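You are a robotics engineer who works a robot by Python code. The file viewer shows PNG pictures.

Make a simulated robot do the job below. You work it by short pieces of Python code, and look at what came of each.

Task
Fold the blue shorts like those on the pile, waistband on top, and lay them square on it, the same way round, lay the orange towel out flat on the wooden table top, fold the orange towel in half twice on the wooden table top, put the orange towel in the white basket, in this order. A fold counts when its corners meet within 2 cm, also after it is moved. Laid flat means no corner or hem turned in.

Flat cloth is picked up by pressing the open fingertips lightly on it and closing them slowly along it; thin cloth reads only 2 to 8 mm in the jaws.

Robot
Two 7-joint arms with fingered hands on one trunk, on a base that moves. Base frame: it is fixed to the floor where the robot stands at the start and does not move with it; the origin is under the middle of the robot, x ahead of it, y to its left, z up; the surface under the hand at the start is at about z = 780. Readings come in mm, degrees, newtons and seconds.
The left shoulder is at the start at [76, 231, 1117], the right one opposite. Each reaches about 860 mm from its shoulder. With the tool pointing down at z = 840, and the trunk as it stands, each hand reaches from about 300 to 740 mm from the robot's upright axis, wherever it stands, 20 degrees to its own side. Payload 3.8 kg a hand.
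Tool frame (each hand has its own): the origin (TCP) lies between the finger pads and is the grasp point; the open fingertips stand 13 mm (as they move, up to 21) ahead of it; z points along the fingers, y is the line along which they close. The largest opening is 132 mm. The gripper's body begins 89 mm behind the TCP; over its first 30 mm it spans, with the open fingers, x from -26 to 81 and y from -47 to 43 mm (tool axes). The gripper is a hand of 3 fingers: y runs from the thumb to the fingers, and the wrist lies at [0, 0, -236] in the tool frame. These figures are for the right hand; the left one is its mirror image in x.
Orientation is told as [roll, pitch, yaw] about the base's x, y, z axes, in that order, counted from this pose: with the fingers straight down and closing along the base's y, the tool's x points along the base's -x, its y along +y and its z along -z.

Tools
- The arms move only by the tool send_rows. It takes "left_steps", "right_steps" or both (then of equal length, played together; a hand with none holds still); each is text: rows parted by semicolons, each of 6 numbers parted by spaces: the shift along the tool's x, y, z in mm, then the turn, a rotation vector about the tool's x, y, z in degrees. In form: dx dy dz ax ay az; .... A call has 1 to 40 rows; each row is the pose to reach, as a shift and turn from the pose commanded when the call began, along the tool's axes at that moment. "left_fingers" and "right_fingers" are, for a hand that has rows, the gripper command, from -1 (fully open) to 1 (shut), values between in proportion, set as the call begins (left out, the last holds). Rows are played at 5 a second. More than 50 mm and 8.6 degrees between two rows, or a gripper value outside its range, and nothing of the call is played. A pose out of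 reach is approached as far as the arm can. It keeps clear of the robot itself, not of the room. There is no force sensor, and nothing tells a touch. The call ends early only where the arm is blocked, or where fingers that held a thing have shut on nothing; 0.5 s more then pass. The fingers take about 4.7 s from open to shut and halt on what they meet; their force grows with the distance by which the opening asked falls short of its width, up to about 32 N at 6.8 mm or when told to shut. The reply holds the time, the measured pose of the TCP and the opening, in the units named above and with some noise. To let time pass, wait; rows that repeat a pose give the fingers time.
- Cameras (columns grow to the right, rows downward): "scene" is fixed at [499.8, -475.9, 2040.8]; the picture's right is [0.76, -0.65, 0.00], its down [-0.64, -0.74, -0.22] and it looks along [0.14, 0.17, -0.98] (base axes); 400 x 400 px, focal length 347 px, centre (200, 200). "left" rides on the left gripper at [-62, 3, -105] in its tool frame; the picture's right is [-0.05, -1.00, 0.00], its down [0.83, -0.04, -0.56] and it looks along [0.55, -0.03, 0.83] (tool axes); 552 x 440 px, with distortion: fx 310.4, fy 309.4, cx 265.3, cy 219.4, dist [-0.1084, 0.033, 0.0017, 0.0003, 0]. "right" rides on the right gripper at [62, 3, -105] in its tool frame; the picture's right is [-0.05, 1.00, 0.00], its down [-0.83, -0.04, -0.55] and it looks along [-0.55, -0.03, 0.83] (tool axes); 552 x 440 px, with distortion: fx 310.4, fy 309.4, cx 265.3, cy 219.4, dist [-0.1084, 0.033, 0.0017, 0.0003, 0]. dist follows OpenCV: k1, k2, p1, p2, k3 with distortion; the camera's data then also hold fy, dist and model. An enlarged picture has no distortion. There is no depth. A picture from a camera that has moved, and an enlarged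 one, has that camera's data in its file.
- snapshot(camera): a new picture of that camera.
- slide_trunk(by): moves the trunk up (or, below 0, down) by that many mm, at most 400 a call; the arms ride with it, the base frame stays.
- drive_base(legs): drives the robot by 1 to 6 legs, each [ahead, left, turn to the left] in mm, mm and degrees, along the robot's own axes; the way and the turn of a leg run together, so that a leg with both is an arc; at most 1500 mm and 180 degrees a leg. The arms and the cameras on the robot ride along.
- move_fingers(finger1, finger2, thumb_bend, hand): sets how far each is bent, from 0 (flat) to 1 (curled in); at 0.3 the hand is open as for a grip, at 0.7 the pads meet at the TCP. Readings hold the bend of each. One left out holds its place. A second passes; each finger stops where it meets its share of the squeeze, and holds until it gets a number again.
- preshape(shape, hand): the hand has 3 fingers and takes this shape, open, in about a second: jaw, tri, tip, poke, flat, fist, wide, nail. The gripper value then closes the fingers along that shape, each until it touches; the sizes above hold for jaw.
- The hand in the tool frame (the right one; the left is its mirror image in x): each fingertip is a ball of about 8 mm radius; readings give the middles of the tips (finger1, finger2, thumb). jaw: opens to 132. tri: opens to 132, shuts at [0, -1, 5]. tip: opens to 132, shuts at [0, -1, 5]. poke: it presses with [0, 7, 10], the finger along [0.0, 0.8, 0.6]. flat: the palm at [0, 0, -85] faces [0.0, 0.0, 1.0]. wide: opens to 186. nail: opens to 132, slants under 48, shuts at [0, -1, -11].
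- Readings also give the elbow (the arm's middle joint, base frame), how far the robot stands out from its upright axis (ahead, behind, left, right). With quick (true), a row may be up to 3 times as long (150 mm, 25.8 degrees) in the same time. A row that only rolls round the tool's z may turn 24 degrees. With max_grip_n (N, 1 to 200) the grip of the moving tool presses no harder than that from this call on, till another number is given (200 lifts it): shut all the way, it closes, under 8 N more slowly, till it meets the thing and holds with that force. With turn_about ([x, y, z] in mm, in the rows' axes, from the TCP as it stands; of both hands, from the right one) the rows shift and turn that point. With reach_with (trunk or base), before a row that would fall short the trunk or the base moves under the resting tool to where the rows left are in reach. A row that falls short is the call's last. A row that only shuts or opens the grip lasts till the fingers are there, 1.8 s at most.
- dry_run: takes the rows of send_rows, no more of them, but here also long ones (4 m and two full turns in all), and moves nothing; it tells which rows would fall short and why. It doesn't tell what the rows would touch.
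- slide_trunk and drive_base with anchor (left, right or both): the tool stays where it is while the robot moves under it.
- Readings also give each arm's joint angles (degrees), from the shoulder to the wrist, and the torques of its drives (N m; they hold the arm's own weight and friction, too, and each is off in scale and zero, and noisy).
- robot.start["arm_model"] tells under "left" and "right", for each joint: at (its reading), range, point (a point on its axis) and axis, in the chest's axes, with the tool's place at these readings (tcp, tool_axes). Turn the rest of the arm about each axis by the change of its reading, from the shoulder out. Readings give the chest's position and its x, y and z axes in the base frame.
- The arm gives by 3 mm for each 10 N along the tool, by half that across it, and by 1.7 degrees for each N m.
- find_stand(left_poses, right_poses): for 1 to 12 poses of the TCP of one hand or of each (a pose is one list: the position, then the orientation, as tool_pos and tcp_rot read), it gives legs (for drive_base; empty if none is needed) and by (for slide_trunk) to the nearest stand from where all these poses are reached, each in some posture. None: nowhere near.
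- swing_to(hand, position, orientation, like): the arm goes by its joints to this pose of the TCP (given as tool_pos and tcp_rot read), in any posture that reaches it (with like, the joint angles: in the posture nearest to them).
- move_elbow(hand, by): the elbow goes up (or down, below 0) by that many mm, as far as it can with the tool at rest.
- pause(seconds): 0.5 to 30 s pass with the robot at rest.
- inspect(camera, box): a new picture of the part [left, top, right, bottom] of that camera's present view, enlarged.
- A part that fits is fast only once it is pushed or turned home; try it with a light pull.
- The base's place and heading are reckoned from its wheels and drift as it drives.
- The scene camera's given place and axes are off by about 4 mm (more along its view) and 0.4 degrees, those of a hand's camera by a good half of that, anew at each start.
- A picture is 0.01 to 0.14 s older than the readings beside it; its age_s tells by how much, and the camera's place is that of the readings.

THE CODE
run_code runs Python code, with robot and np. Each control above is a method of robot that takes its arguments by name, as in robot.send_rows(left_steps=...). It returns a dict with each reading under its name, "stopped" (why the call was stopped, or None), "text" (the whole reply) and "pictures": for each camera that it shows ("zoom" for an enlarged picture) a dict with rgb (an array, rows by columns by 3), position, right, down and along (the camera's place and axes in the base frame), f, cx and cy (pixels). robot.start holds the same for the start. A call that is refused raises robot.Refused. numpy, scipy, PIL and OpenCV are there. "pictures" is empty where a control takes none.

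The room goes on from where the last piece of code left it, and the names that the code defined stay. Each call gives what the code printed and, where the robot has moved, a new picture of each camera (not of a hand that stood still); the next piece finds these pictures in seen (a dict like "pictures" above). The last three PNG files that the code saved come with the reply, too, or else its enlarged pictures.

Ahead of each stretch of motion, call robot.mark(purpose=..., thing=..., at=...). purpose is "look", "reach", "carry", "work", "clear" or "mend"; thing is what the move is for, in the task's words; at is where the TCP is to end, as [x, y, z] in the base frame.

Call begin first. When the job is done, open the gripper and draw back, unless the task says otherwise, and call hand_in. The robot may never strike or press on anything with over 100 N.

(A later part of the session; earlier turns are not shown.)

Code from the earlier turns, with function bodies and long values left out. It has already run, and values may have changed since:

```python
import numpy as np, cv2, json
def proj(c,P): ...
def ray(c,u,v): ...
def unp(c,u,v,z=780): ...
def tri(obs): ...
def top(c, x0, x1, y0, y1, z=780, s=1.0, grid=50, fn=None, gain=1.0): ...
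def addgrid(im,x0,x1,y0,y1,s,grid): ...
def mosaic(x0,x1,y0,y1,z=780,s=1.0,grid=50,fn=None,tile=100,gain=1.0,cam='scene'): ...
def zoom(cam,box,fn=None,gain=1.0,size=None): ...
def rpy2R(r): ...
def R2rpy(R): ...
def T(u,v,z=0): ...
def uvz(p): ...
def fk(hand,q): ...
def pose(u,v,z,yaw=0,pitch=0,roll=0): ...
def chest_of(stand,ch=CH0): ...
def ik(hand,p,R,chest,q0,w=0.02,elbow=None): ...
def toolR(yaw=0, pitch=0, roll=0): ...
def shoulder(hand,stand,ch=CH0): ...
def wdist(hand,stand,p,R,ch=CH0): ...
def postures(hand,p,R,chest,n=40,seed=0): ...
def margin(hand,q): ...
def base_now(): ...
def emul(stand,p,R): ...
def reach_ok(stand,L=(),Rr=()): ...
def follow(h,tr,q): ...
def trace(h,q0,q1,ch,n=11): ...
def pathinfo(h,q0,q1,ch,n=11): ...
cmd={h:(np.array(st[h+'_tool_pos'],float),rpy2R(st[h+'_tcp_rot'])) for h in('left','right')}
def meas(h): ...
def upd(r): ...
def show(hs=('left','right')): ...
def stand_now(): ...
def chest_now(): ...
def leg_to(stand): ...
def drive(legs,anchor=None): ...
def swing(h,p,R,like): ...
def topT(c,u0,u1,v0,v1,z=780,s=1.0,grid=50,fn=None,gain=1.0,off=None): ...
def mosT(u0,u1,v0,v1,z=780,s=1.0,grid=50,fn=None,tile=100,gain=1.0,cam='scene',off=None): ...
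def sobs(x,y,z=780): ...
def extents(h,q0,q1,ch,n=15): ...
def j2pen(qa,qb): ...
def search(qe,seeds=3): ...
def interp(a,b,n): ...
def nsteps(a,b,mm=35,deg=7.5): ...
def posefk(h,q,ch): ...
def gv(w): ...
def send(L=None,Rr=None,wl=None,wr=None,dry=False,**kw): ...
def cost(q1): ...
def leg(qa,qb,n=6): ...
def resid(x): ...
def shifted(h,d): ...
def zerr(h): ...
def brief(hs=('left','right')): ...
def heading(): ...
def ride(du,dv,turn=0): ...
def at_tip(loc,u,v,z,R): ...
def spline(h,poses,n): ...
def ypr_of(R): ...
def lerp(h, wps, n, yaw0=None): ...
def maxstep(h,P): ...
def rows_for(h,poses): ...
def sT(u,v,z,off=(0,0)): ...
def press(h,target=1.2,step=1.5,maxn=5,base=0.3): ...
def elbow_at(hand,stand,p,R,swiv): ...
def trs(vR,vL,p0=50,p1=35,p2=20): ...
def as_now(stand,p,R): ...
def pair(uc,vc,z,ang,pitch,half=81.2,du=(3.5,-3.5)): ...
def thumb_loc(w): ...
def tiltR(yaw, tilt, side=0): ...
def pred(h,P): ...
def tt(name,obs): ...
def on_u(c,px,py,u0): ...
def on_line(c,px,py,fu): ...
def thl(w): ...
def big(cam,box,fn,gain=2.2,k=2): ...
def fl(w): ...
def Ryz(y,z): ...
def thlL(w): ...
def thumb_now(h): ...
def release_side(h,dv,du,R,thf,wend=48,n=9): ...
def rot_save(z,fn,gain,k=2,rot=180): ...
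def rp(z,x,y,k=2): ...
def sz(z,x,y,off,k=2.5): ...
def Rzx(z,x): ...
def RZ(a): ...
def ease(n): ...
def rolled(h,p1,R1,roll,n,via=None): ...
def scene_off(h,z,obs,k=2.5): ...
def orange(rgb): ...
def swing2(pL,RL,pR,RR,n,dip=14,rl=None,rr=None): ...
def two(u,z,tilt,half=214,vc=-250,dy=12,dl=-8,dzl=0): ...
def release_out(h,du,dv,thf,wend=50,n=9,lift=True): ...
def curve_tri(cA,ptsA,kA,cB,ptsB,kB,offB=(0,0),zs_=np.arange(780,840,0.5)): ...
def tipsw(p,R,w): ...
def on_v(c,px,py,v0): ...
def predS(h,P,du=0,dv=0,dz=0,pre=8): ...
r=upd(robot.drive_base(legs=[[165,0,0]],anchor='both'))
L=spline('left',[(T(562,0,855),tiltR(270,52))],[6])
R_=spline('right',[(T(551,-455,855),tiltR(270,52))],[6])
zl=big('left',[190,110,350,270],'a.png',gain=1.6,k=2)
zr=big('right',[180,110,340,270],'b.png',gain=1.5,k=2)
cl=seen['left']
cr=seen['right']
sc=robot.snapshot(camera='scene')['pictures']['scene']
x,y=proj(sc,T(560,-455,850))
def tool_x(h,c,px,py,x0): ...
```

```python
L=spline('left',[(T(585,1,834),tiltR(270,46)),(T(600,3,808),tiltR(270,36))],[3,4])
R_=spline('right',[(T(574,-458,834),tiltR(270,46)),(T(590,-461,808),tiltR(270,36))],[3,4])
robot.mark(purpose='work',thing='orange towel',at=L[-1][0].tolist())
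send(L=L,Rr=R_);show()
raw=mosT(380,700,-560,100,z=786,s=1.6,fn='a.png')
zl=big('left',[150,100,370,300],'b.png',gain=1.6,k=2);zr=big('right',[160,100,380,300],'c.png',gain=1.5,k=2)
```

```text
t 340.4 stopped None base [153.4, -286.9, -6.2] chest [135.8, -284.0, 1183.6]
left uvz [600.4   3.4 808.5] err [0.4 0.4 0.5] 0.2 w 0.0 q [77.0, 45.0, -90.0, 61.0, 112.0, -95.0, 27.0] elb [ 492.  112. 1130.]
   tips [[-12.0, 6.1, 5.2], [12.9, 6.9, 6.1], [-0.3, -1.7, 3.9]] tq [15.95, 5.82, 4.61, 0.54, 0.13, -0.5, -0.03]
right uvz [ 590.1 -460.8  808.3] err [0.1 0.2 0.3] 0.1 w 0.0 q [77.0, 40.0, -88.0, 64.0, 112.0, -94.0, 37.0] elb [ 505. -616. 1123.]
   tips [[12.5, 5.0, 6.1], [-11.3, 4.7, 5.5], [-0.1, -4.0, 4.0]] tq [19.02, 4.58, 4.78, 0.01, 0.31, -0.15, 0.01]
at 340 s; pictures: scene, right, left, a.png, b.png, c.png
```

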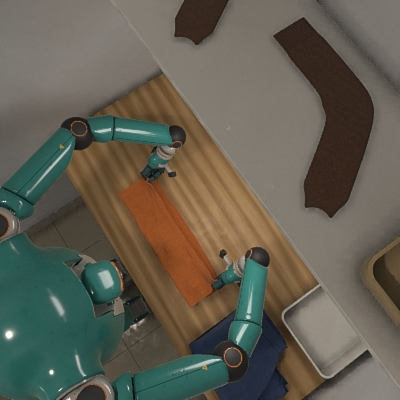

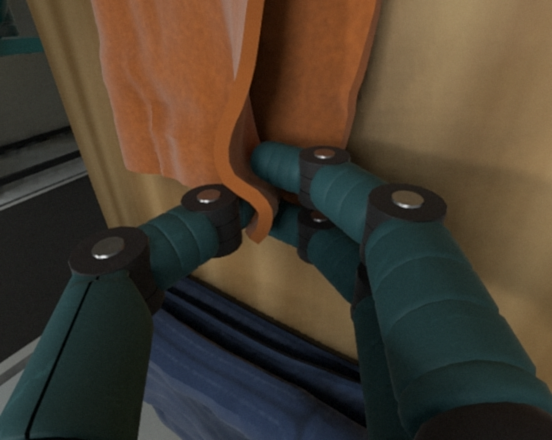

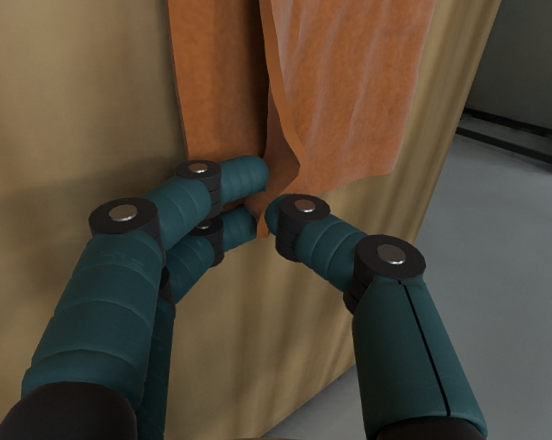

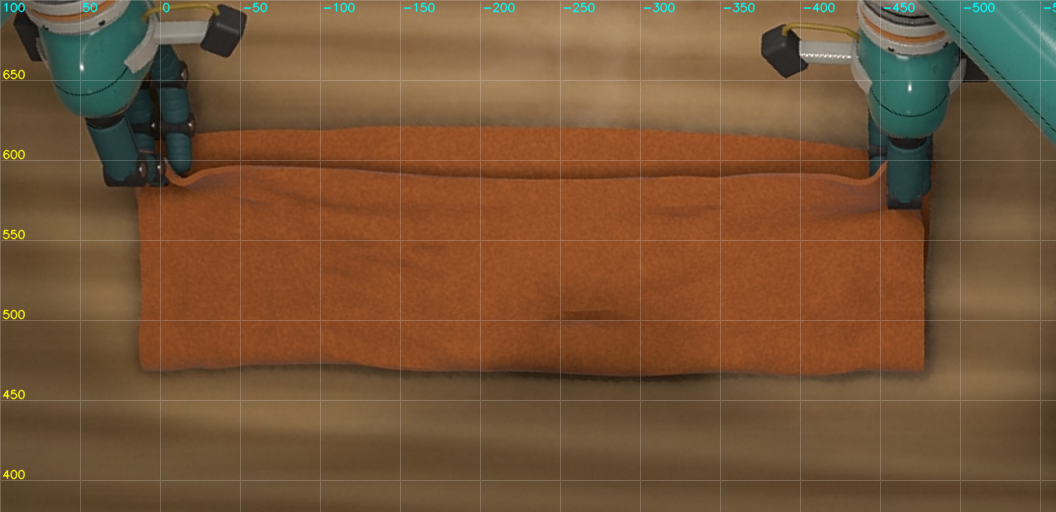

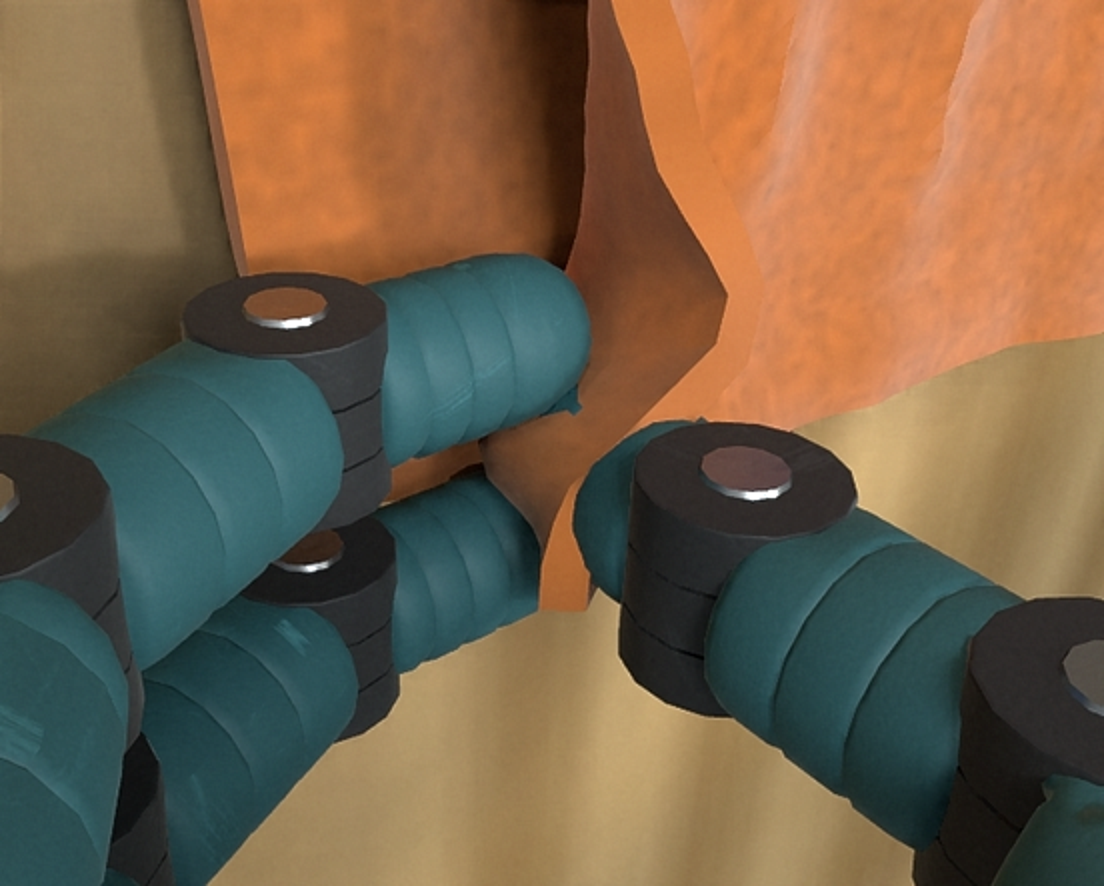

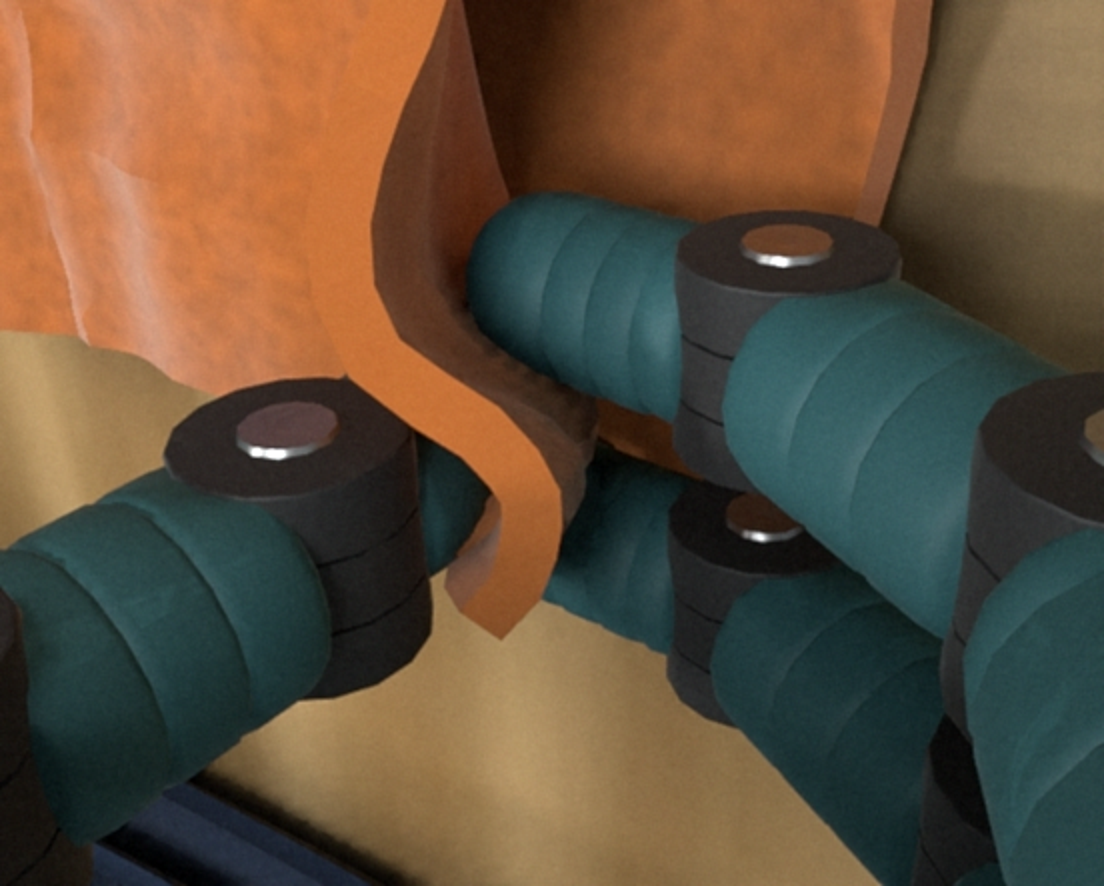

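```python
L=spline('left',[(T(611,4,806),tiltR(270,34))],[3])
R_=spline('right',[(T(601,-462,806),tiltR(270,34))],[3])
robot.mark(purpose='work',thing='orange towel',at=L[-1][0].tolist())
send(L=L,Rr=R_);show()
raw=mosT(380,700,-560,100,z=786,s=1.6,fn='a.png')
sc=robot.snapshot(camera='scene')['pictures']['scene']
x,y=proj(sc,T(600,-465,800));zs2=big('scene',[x-18,y-18,x+18,y+18],'c.png',gain=1.5,k=2.5)
x,y=proj(sc,T(605,0,800));zs=big('scene',[x-18,y-18,x+18,y+18],'b.png',gain=1.5,k=2.5)
```

```text
t 341.4 stopped None base [153.4, -286.9, -6.2] chest [135.8, -284.4, 1183.5]
left uvz [611.2   3.9 806.2] err [ 0.2 -0.1  0.2] 0.1 w 0.0 q [77.0, 45.0, -90.0, 59.0, 111.0, -95.0, 26.0] elb [ 494.  109. 1129.]
   tips [[-12.0, 6.1, 5.2], [12.9, 6.9, 6.1], [-0.3, -1.7, 3.9]] tq [17.36, 5.35, 5.04, 0.26, -0.05, -0.61, 0.03]
right uvz [ 601.3 -461.8  805.6] err [ 0.3  0.2 -0.4] 0.2 w 0.0 q [78.0, 39.0, -88.0, 62.0, 111.0, -93.0, 36.0] elb [ 506. -613. 1122.]
   tips [[12.5, 5.0, 6.1], [-11.3, 4.7, 5.5], [-0.1, -4.0, 4.0]] tq [19.55, 4.46, 4.21, -0.25, 0.19, -0.23, 0.0]
at 341 s; pictures: scene, right, left, a.png, c.png, b.png
```

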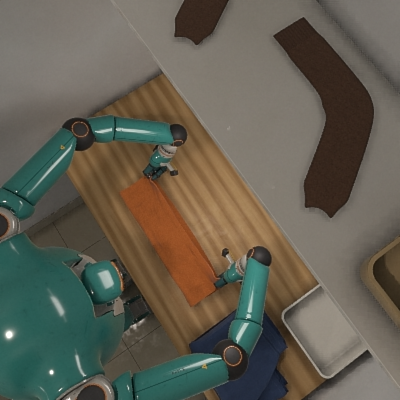

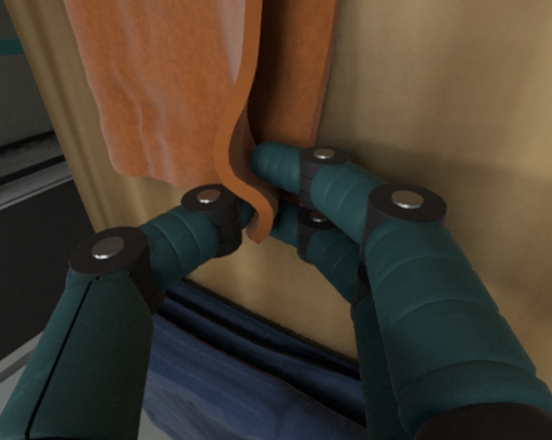

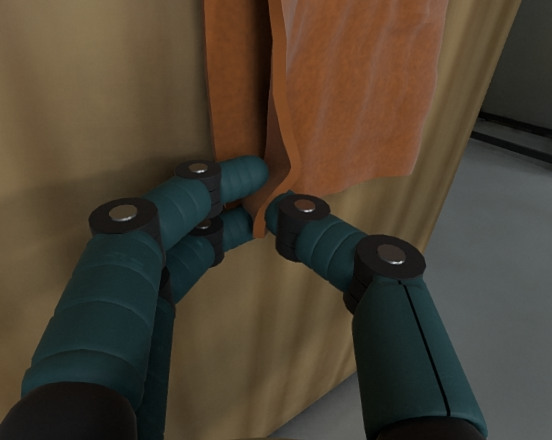

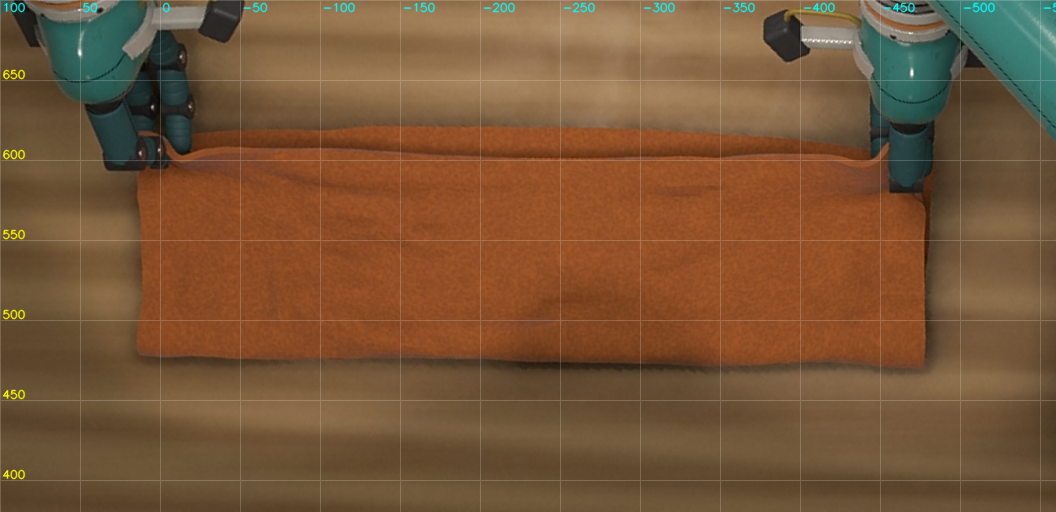

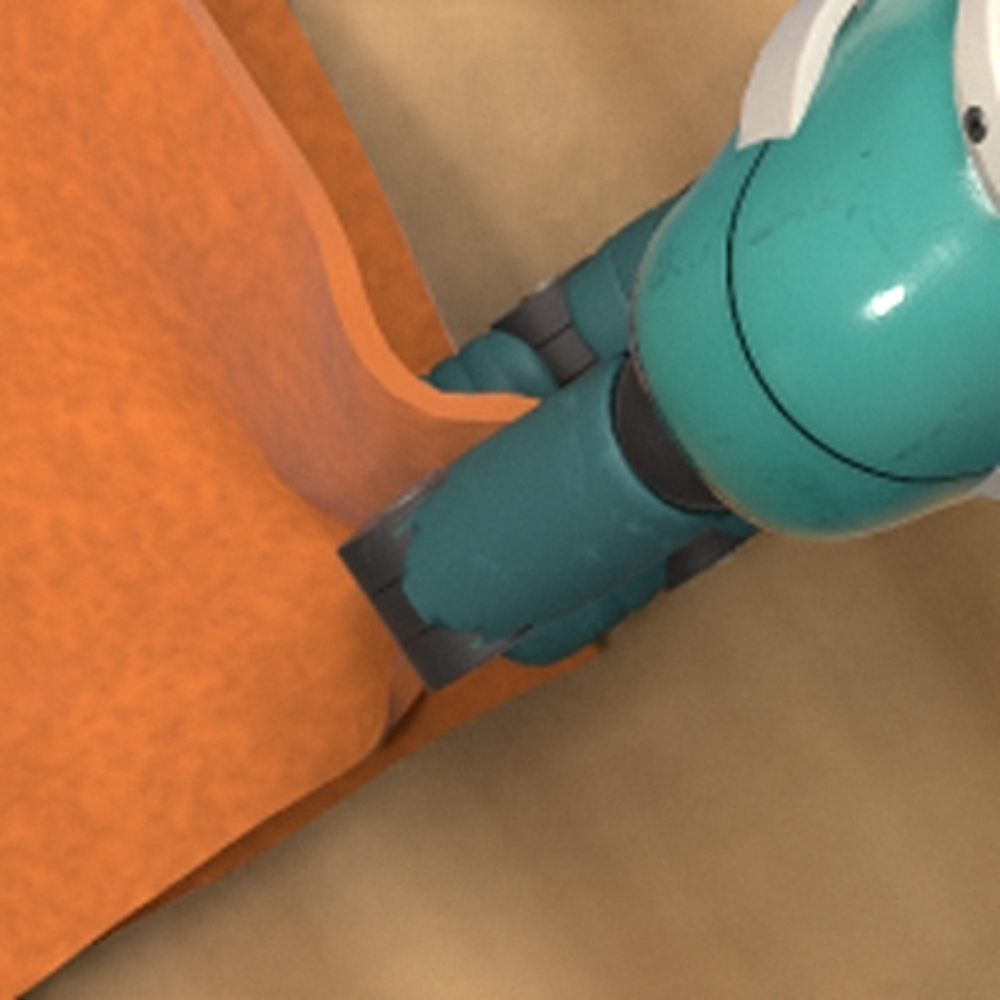

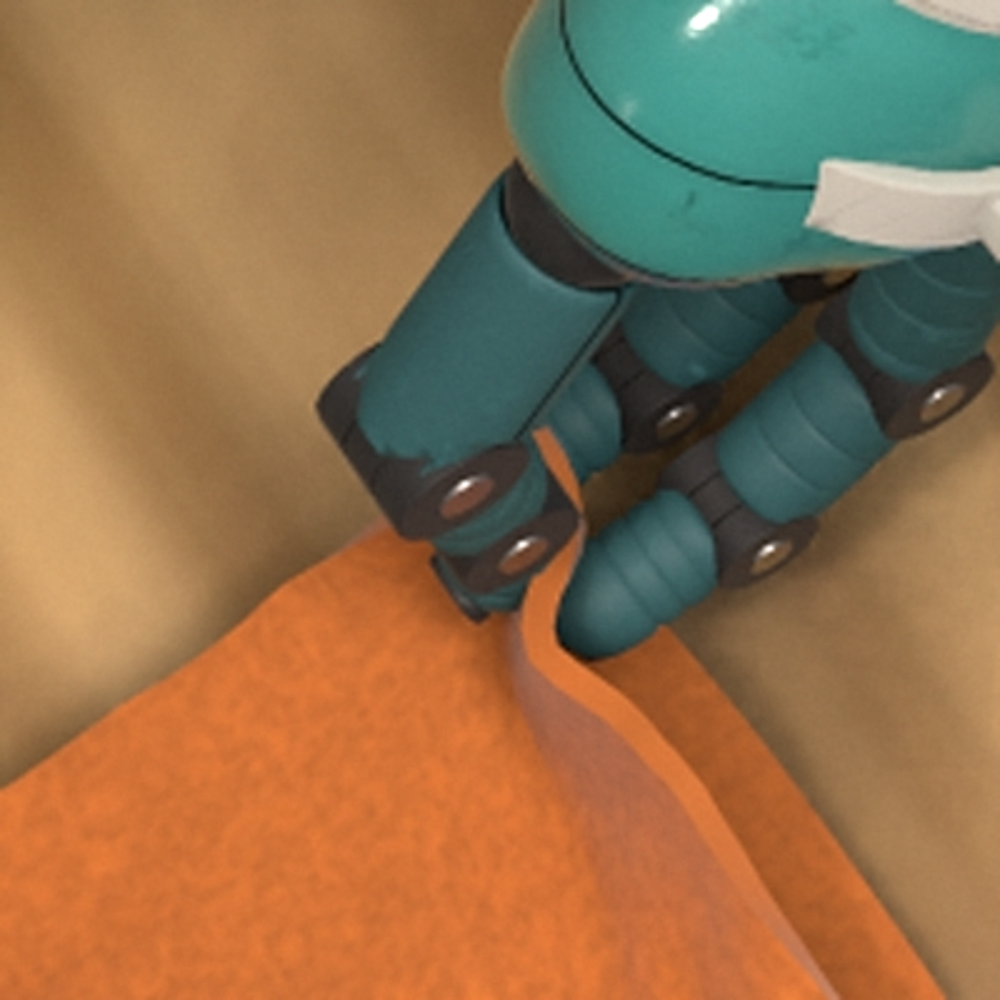

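```python
offL=scene_off('left',zs,{0:(606,612)});offR=scene_off('right',zs2,{1:(548,622)})
cl=robot.snapshot(camera='left')['pictures']['left'];cr=robot.snapshot(camera='right')['pictures']['right']
zl=big('left',[190,110,350,270],'a.png',gain=1.6,k=2);zr=big('right',[180,110,340,270],'b.png',gain=1.5,k=2)
tt('L top corner',[(cl,259,238),sz(zs,540,431,offL)])
print('L lower edge',uvz(unp(*sz(zs,668,627,offL),785)).round(1),'R lower corner',uvz(unp(*sz(zs2,600,645,offR),785)).round(1))
curve_tri(zs2,[(530,407),(490,405),(440,405),(385,365),(340,280)],2.5,cr,[(258,240),(266,222),(268,208),(260,196),(240,178),(228,160),(226,135),(236,105),(248,60),(252,0)],1,-offR,np.arange(795,845,0.5))
```

```text
off [[3.5, 9.7, 0.0]]
off [[6.2, 4.4, -0.0]]
L top corner [618.7  12.7 814.2] [0.2 0.2]
L lower edge [619.8 -10.3 785. ] R lower corner [ 606.4 -479.8  785. ]
(530, 407) [ 607.9 -454.   823. ] 0.44
(490, 405) [ 604.  -451.   822.5] 0.35
(440, 405) [ 598.9 -447.6  823. ] 0.3
(385, 365) [ 596.  -439.8  825. ] 0.58
(340, 280) [ 597.3 -428.3  822.5] 0.32
at 341 s; pictures: a.png, b.png
```

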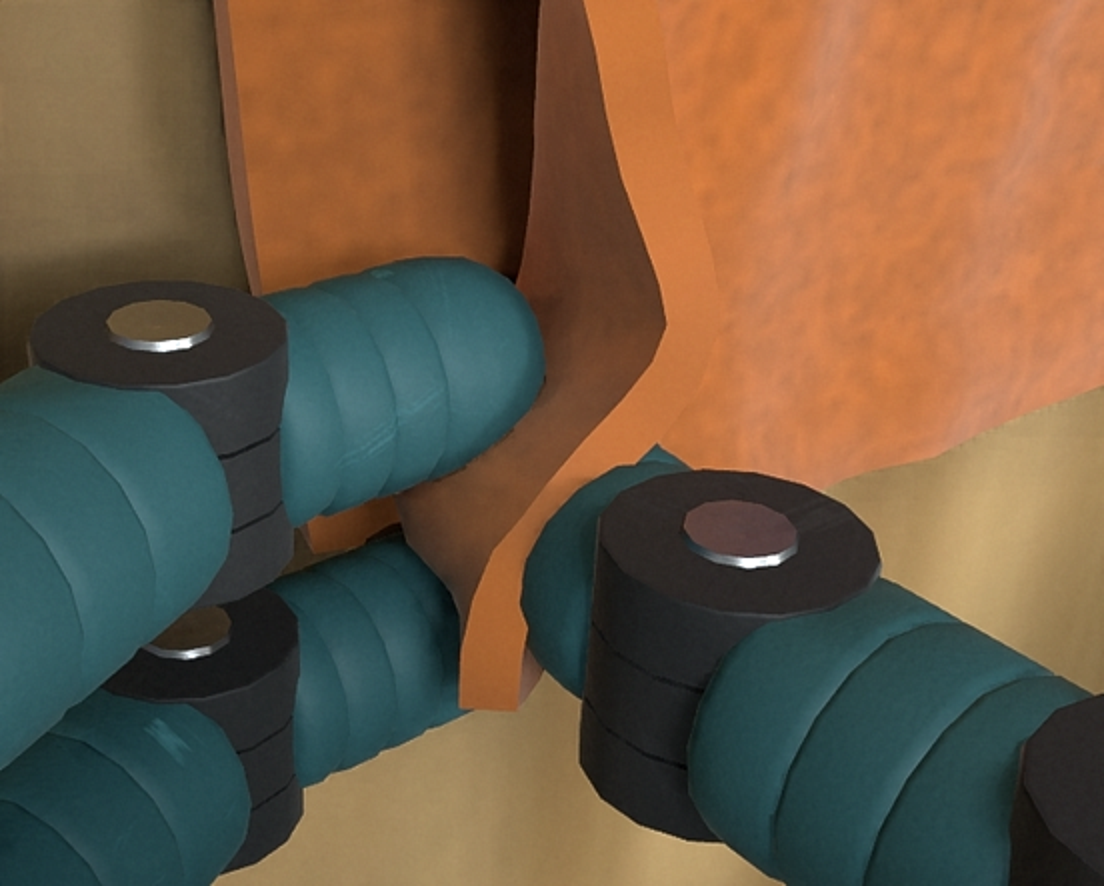

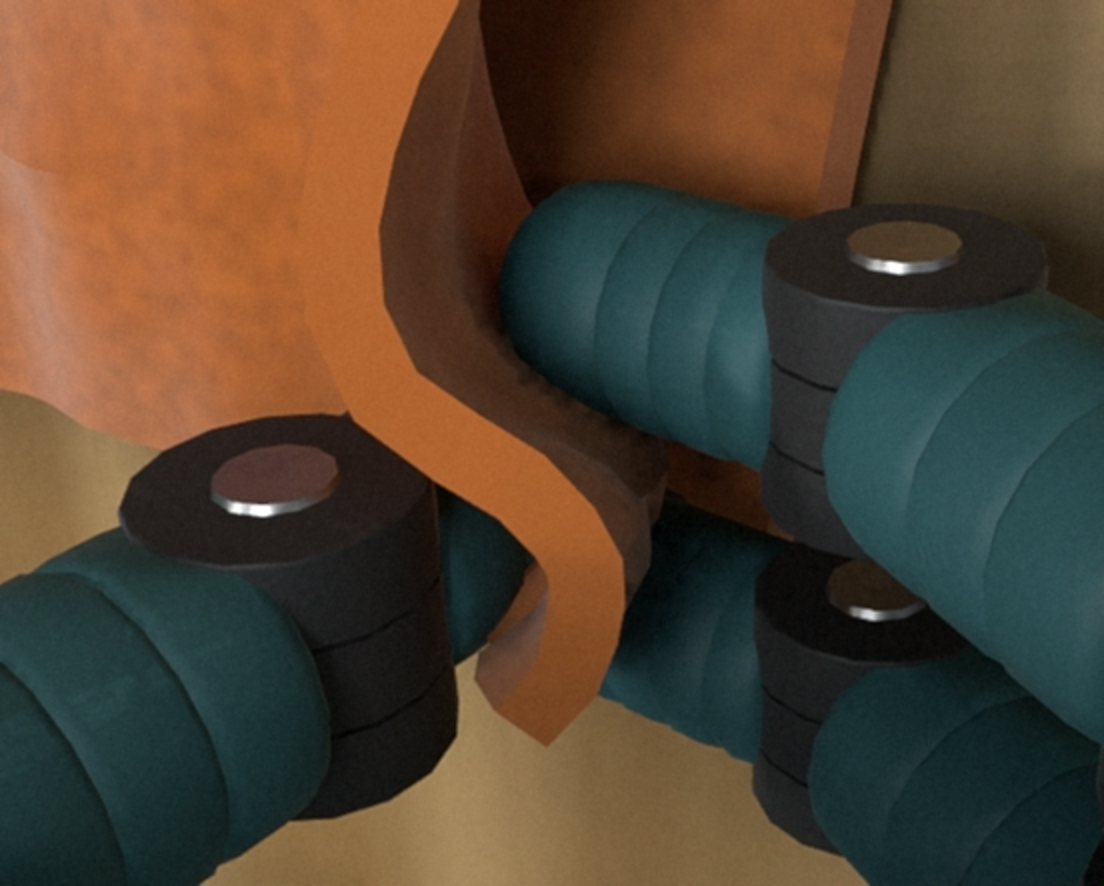

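```python
L=spline('left',[(T(602,6,805),tiltR(270,36))],[4])
R_=spline('right',[(T(583,-466,805),tiltR(270,38))],[4])
robot.mark(purpose='work',thing='orange towel',at=R_[-1][0].tolist())
send(L=L,Rr=R_);show()
raw=mosT(380,700,-560,100,z=786,s=1.6,fn='a.png')
sc=robot.snapshot(camera='scene')['pictures']['scene']
x,y=proj(sc,T(560,-465,800));zs2=big('scene',[x-28,y-28,x+28,y+28],'c.png',gain=1.5,k=2.5)
x,y=proj(sc,T(565,0,800));zs=big('scene',[x-28,y-28,x+28,y+28],'b.png',gain=1.5,k=2.5)
```

```text
t 342.8 stopped None base [153.4, -286.9, -6.2] chest [135.9, -284.4, 1183.5]
left uvz [603.    5.4 804.9] err [ 1.  -0.6 -0.1] 0.3 w 0.0 q [76.0, 45.0, -90.0, 58.0, 111.0, -96.0, 26.0] elb [ 493.  109. 1126.]
   tips [[-12.0, 6.1, 5.2], [12.9, 6.9, 6.1], [-0.3, -1.7, 3.9]] tq [15.16, 6.66, 4.32, 0.88, -0.14, -0.59, 0.07]
right uvz [ 583.5 -466.1  805.5] err [ 0.5 -0.1  0.5] 0.2 w 0.0 q [76.0, 39.0, -88.0, 63.0, 112.0, -96.0, 36.0] elb [ 503. -616. 1117.]
   tips [[12.5, 5.0, 6.1], [-11.3, 4.7, 5.5], [-0.1, -4.0, 4.0]] tq [18.99, 4.51, 3.8, -0.61, 0.07, -0.39, -0.04]
at 343 s; pictures: scene, right, left, a.png, c.png, b.png
```

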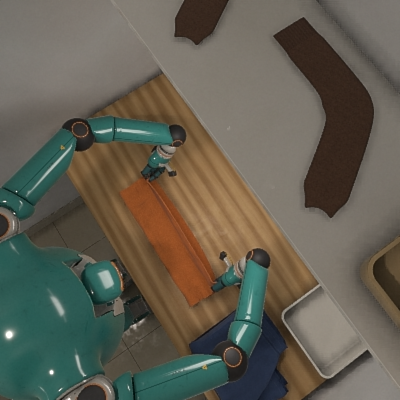

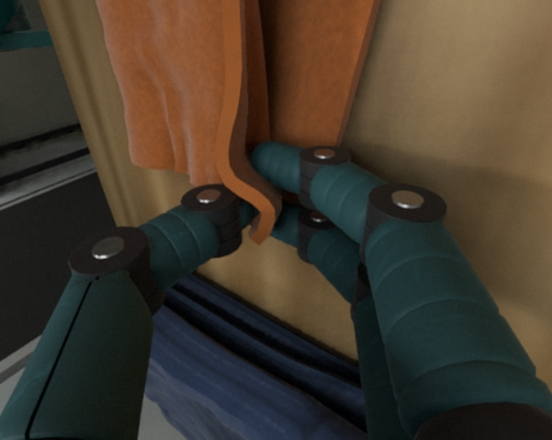

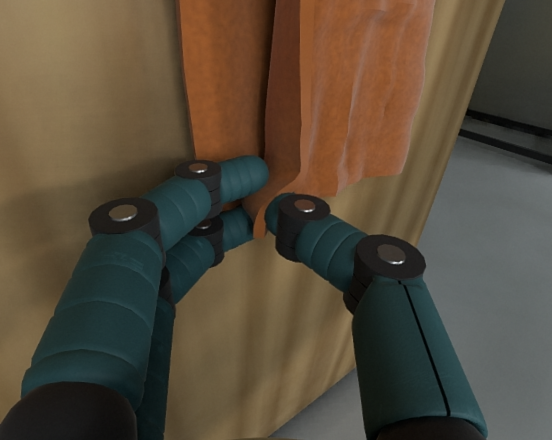

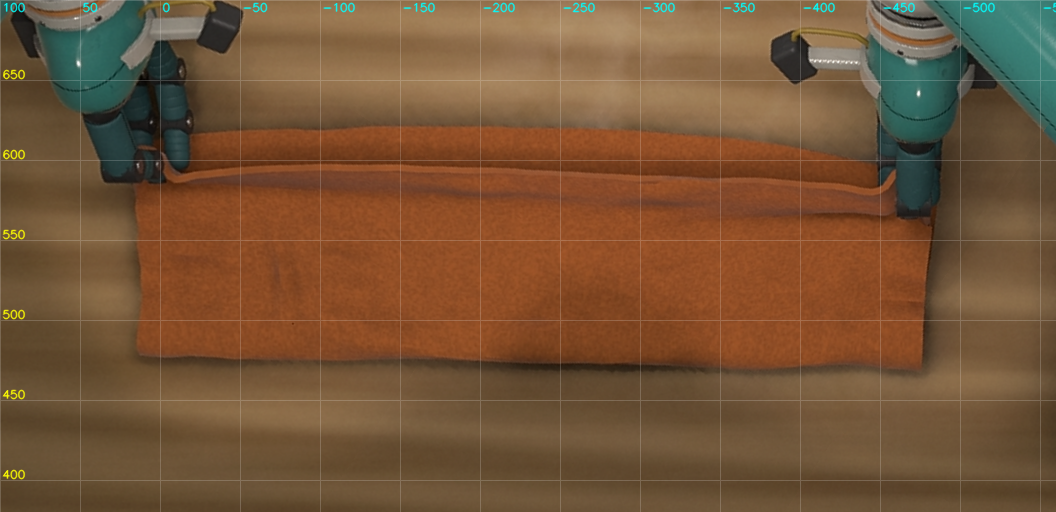

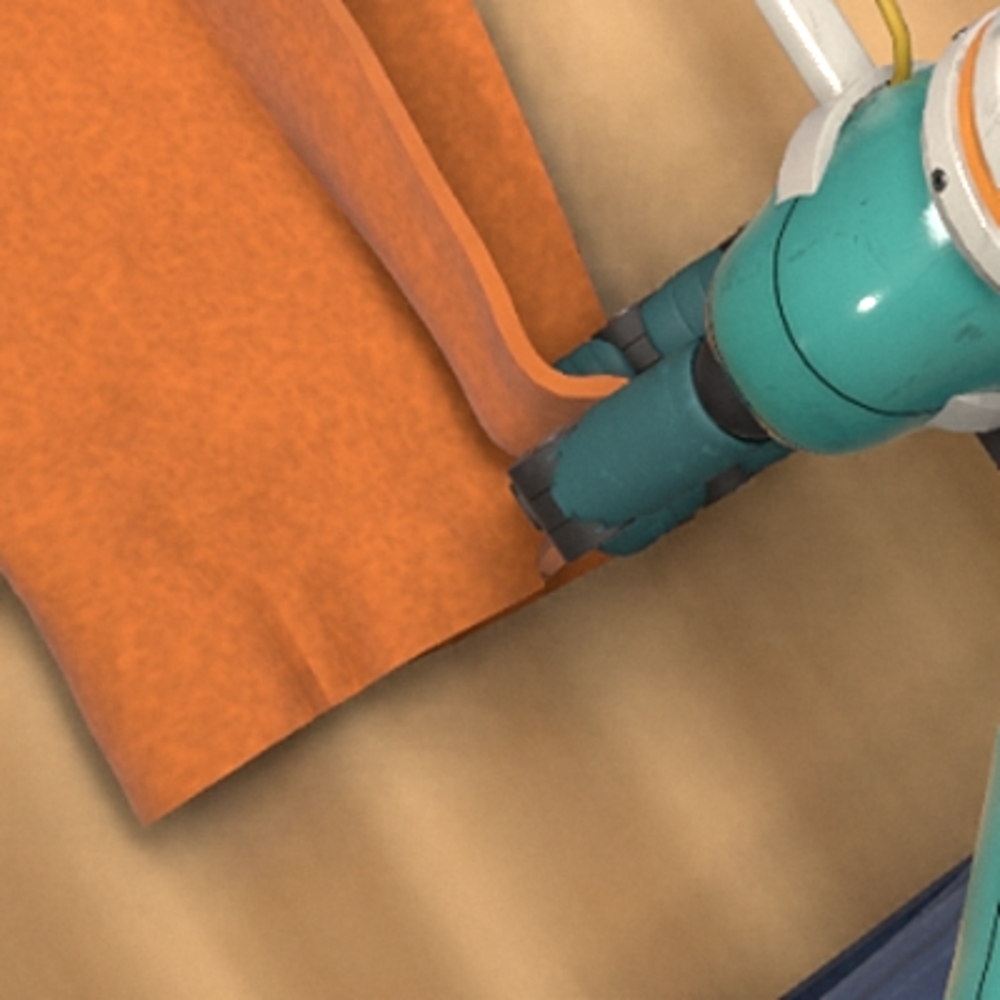

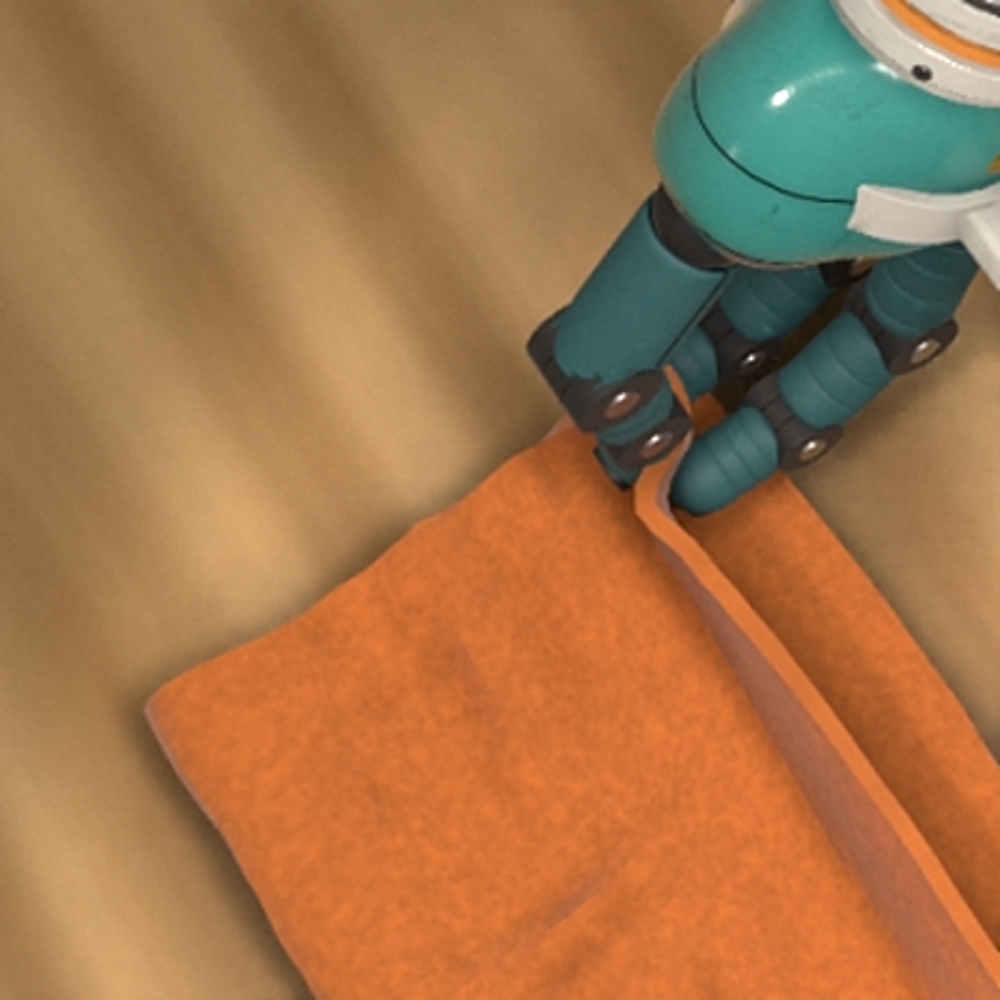

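```python
L=spline('left',[(T(592,4,832),tiltR(270,44)),(T(555,3,872),tiltR(270,48)),(T(505,3,890),tiltR(270,48))],[3,3,4])
R_=spline('right',[(T(575,-462,830),tiltR(270,44)),(T(535,-460,868),tiltR(270,48)),(T(468,-460,882),tiltR(270,48))],[3,3,4])
robot.mark(purpose='mend',thing='orange towel',at=R_[-1][0].tolist())
send(L=L,Rr=R_);show()
raw=mosT(380,700,-560,100,z=784,s=1.6,fn='a.png')
```

```text
t 345.3 stopped None base [153.4, -286.9, -6.2] chest [135.7, -284.4, 1183.5]
left uvz [505.2   3.  890.3] err [0.2 0.  0.3] 0.2 w 0.0 q [78.0, 59.0, -88.0, 86.0, 121.0, -103.0, 40.0] elb [ 463.  169. 1169.]
   tips [[-12.0, 6.1, 5.2], [12.9, 6.9, 6.1], [-0.3, -1.7, 3.9]] tq [14.63, 4.77, 5.29, 1.06, 0.43, -0.74, 0.02]
right uvz [ 468.2 -460.5  882.3] err [ 0.2 -0.5  0.3] 0.2 w 0.0 q [77.0, 53.0, -86.0, 95.0, 122.0, -97.0, 54.0] elb [ 477. -682. 1152.]
   tips [[12.5, 5.0, 6.1], [-11.3, 4.7, 5.5], [-0.1, -4.0, 4.0]] tq [16.08, 3.78, 4.88, 0.35, 0.49, -0.33, -0.01]
at 346 s; pictures: scene, right, left, a.png
```

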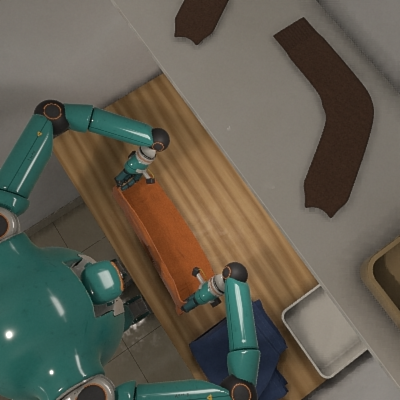

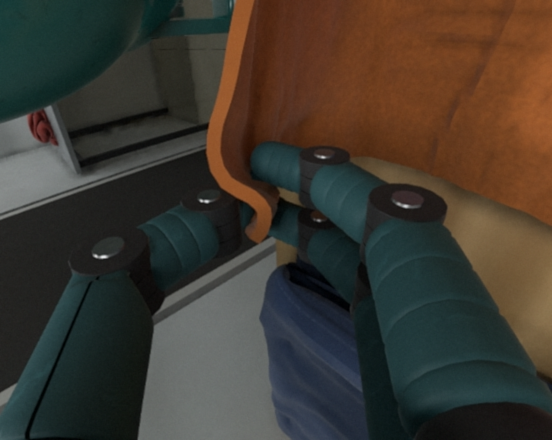

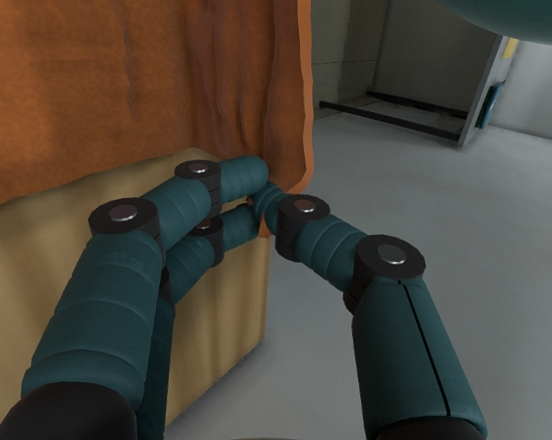

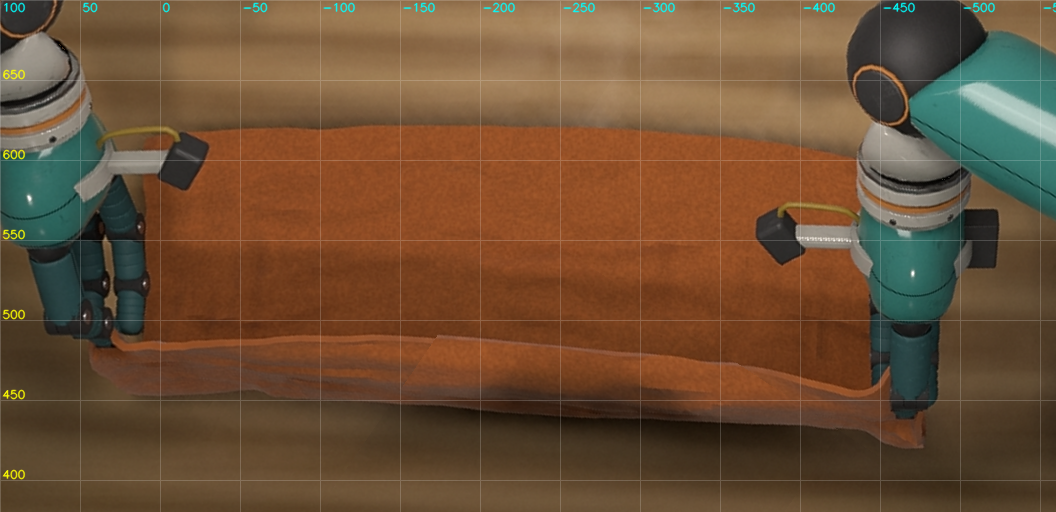

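```python
L=spline('left',[(T(540,3,872),tiltR(270,50)),(T(574,4,840),tiltR(270,50))],[3,4])
R_=spline('right',[(T(508,-461,870),tiltR(270,50)),(T(550,-462,840),tiltR(270,50))],[3,4])
robot.mark(purpose='work',thing='orange towel',at=T(578,-463,808).tolist())
send(L=L,Rr=R_);show()
raw=mosT(380,700,-560,100,z=784,s=1.6,fn='a.png')
mosT(520,680,-520,-380,z=783,s=5,fn='b.png',cam='right',grid=20,gain=1.5,tile=150)
mosT(520,680,-80,60,z=783,s=5,fn='c.png',cam='left',grid=20,gain=1.5,tile=150);
```

```text
t 347.5 stopped None base [153.4, -286.9, -6.2] chest [135.9, -284.4, 1183.5]
left uvz [574.8   4.  839.8] err [ 0.8 -0.  -0.2] 0.3 w 0.0 q [76.0, 41.0, -89.0, 52.0, 116.0, -110.0, 24.0] elb [ 499.   93. 1119.]
   tips [[-12.0, 6.1, 5.2], [12.9, 6.9, 6.1], [-0.3, -1.7, 3.9]] tq [16.59, 5.26, 4.23, 0.71, 0.07, -0.74, -0.01]
right uvz [ 550.  -462.   840.5] err [ 0.  -0.   0.5] 0.2 w 0.0 q [77.0, 39.0, -88.0, 62.0, 120.0, -106.0, 37.0] elb [ 505. -612. 1117.]
   tips [[12.5, 5.0, 6.1], [-11.3, 4.7, 5.5], [-0.1, -4.0, 4.0]] tq [19.76, 4.84, 4.04, 0.1, 0.22, -0.33, 0.02]
at 348 s; pictures: scene, right, left, a.png, b.png, c.png
```

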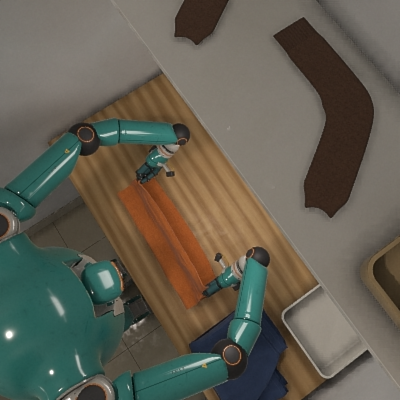

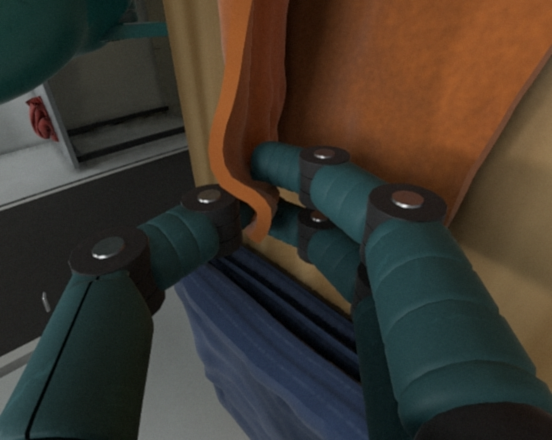

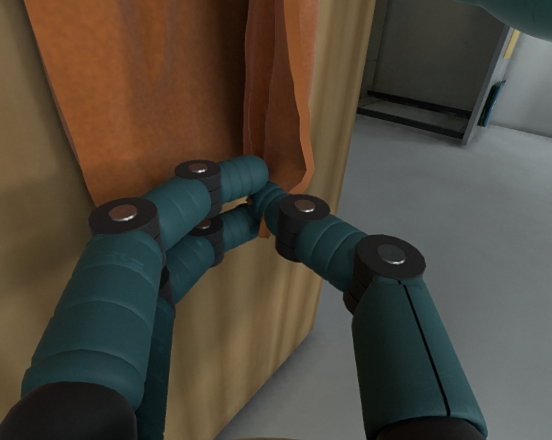

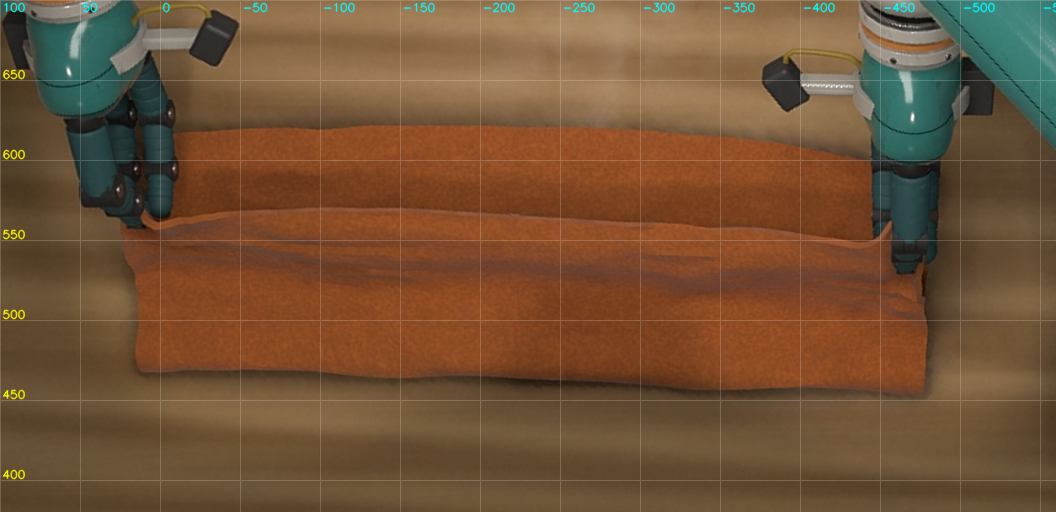

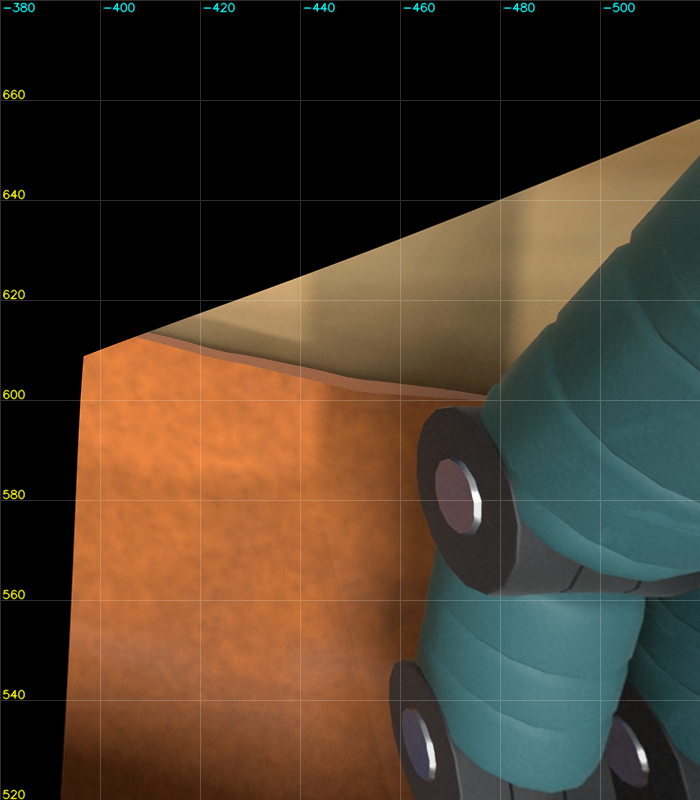

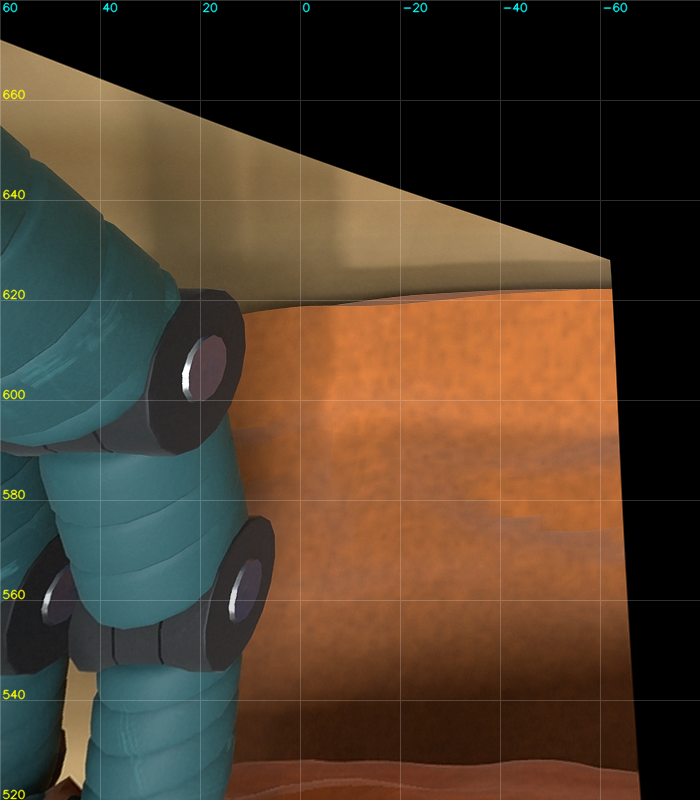

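```python
L=spline('left',[(T(595,4,823),tiltR(270,46)),(T(603,4,809),tiltR(270,42))],[3,2])
R_=spline('right',[(T(570,-463,823),tiltR(270,46)),(T(578,-463,809),tiltR(270,42))],[3,2])
send(L=L,Rr=R_);show()
raw=mosT(380,700,-560,100,z=786,s=1.6,fn='a.png')
sc=robot.snapshot(camera='scene')['pictures']['scene']
x,y=proj(sc,T(560,-465,800));zs2=big('scene',[x-28,y-28,x+28,y+28],'c.png',gain=1.5,k=2.5)
x,y=proj(sc,T(565,0,800));zs=big('scene',[x-28,y-28,x+28,y+28],'b.png',gain=1.5,k=2.5)
```

```text
t 350.0 stopped None base [153.4, -286.9, -6.2] chest [135.8, -284.4, 1183.6]
left uvz [604.2   3.7 808.8] err [ 1.2 -0.3 -0.2] 0.2 w 0.0 q [76.0, 39.0, -91.0, 47.0, 114.0, -103.0, 21.0] elb [ 503.   79. 1114.]
   tips [[-12.0, 6.1, 5.2], [12.9, 6.9, 6.1], [-0.3, -1.7, 3.9]] tq [17.3, 4.77, 4.07, 0.54, 0.06, -0.68, 0.01]
right uvz [ 578.3 -462.8  808.3] err [ 0.3  0.2 -0.7] 0.2 w 0.0 q [76.0, 37.0, -88.0, 59.0, 114.0, -99.0, 34.0] elb [ 506. -605. 1110.]
   tips [[12.5, 5.0, 6.1], [-11.3, 4.7, 5.5], [-0.1, -4.0, 4.0]] tq [19.17, 4.59, 4.12, -0.74, 0.24, -0.28, -0.06]
at 350 s; pictures: scene, right, left, a.png, c.png, b.png
```

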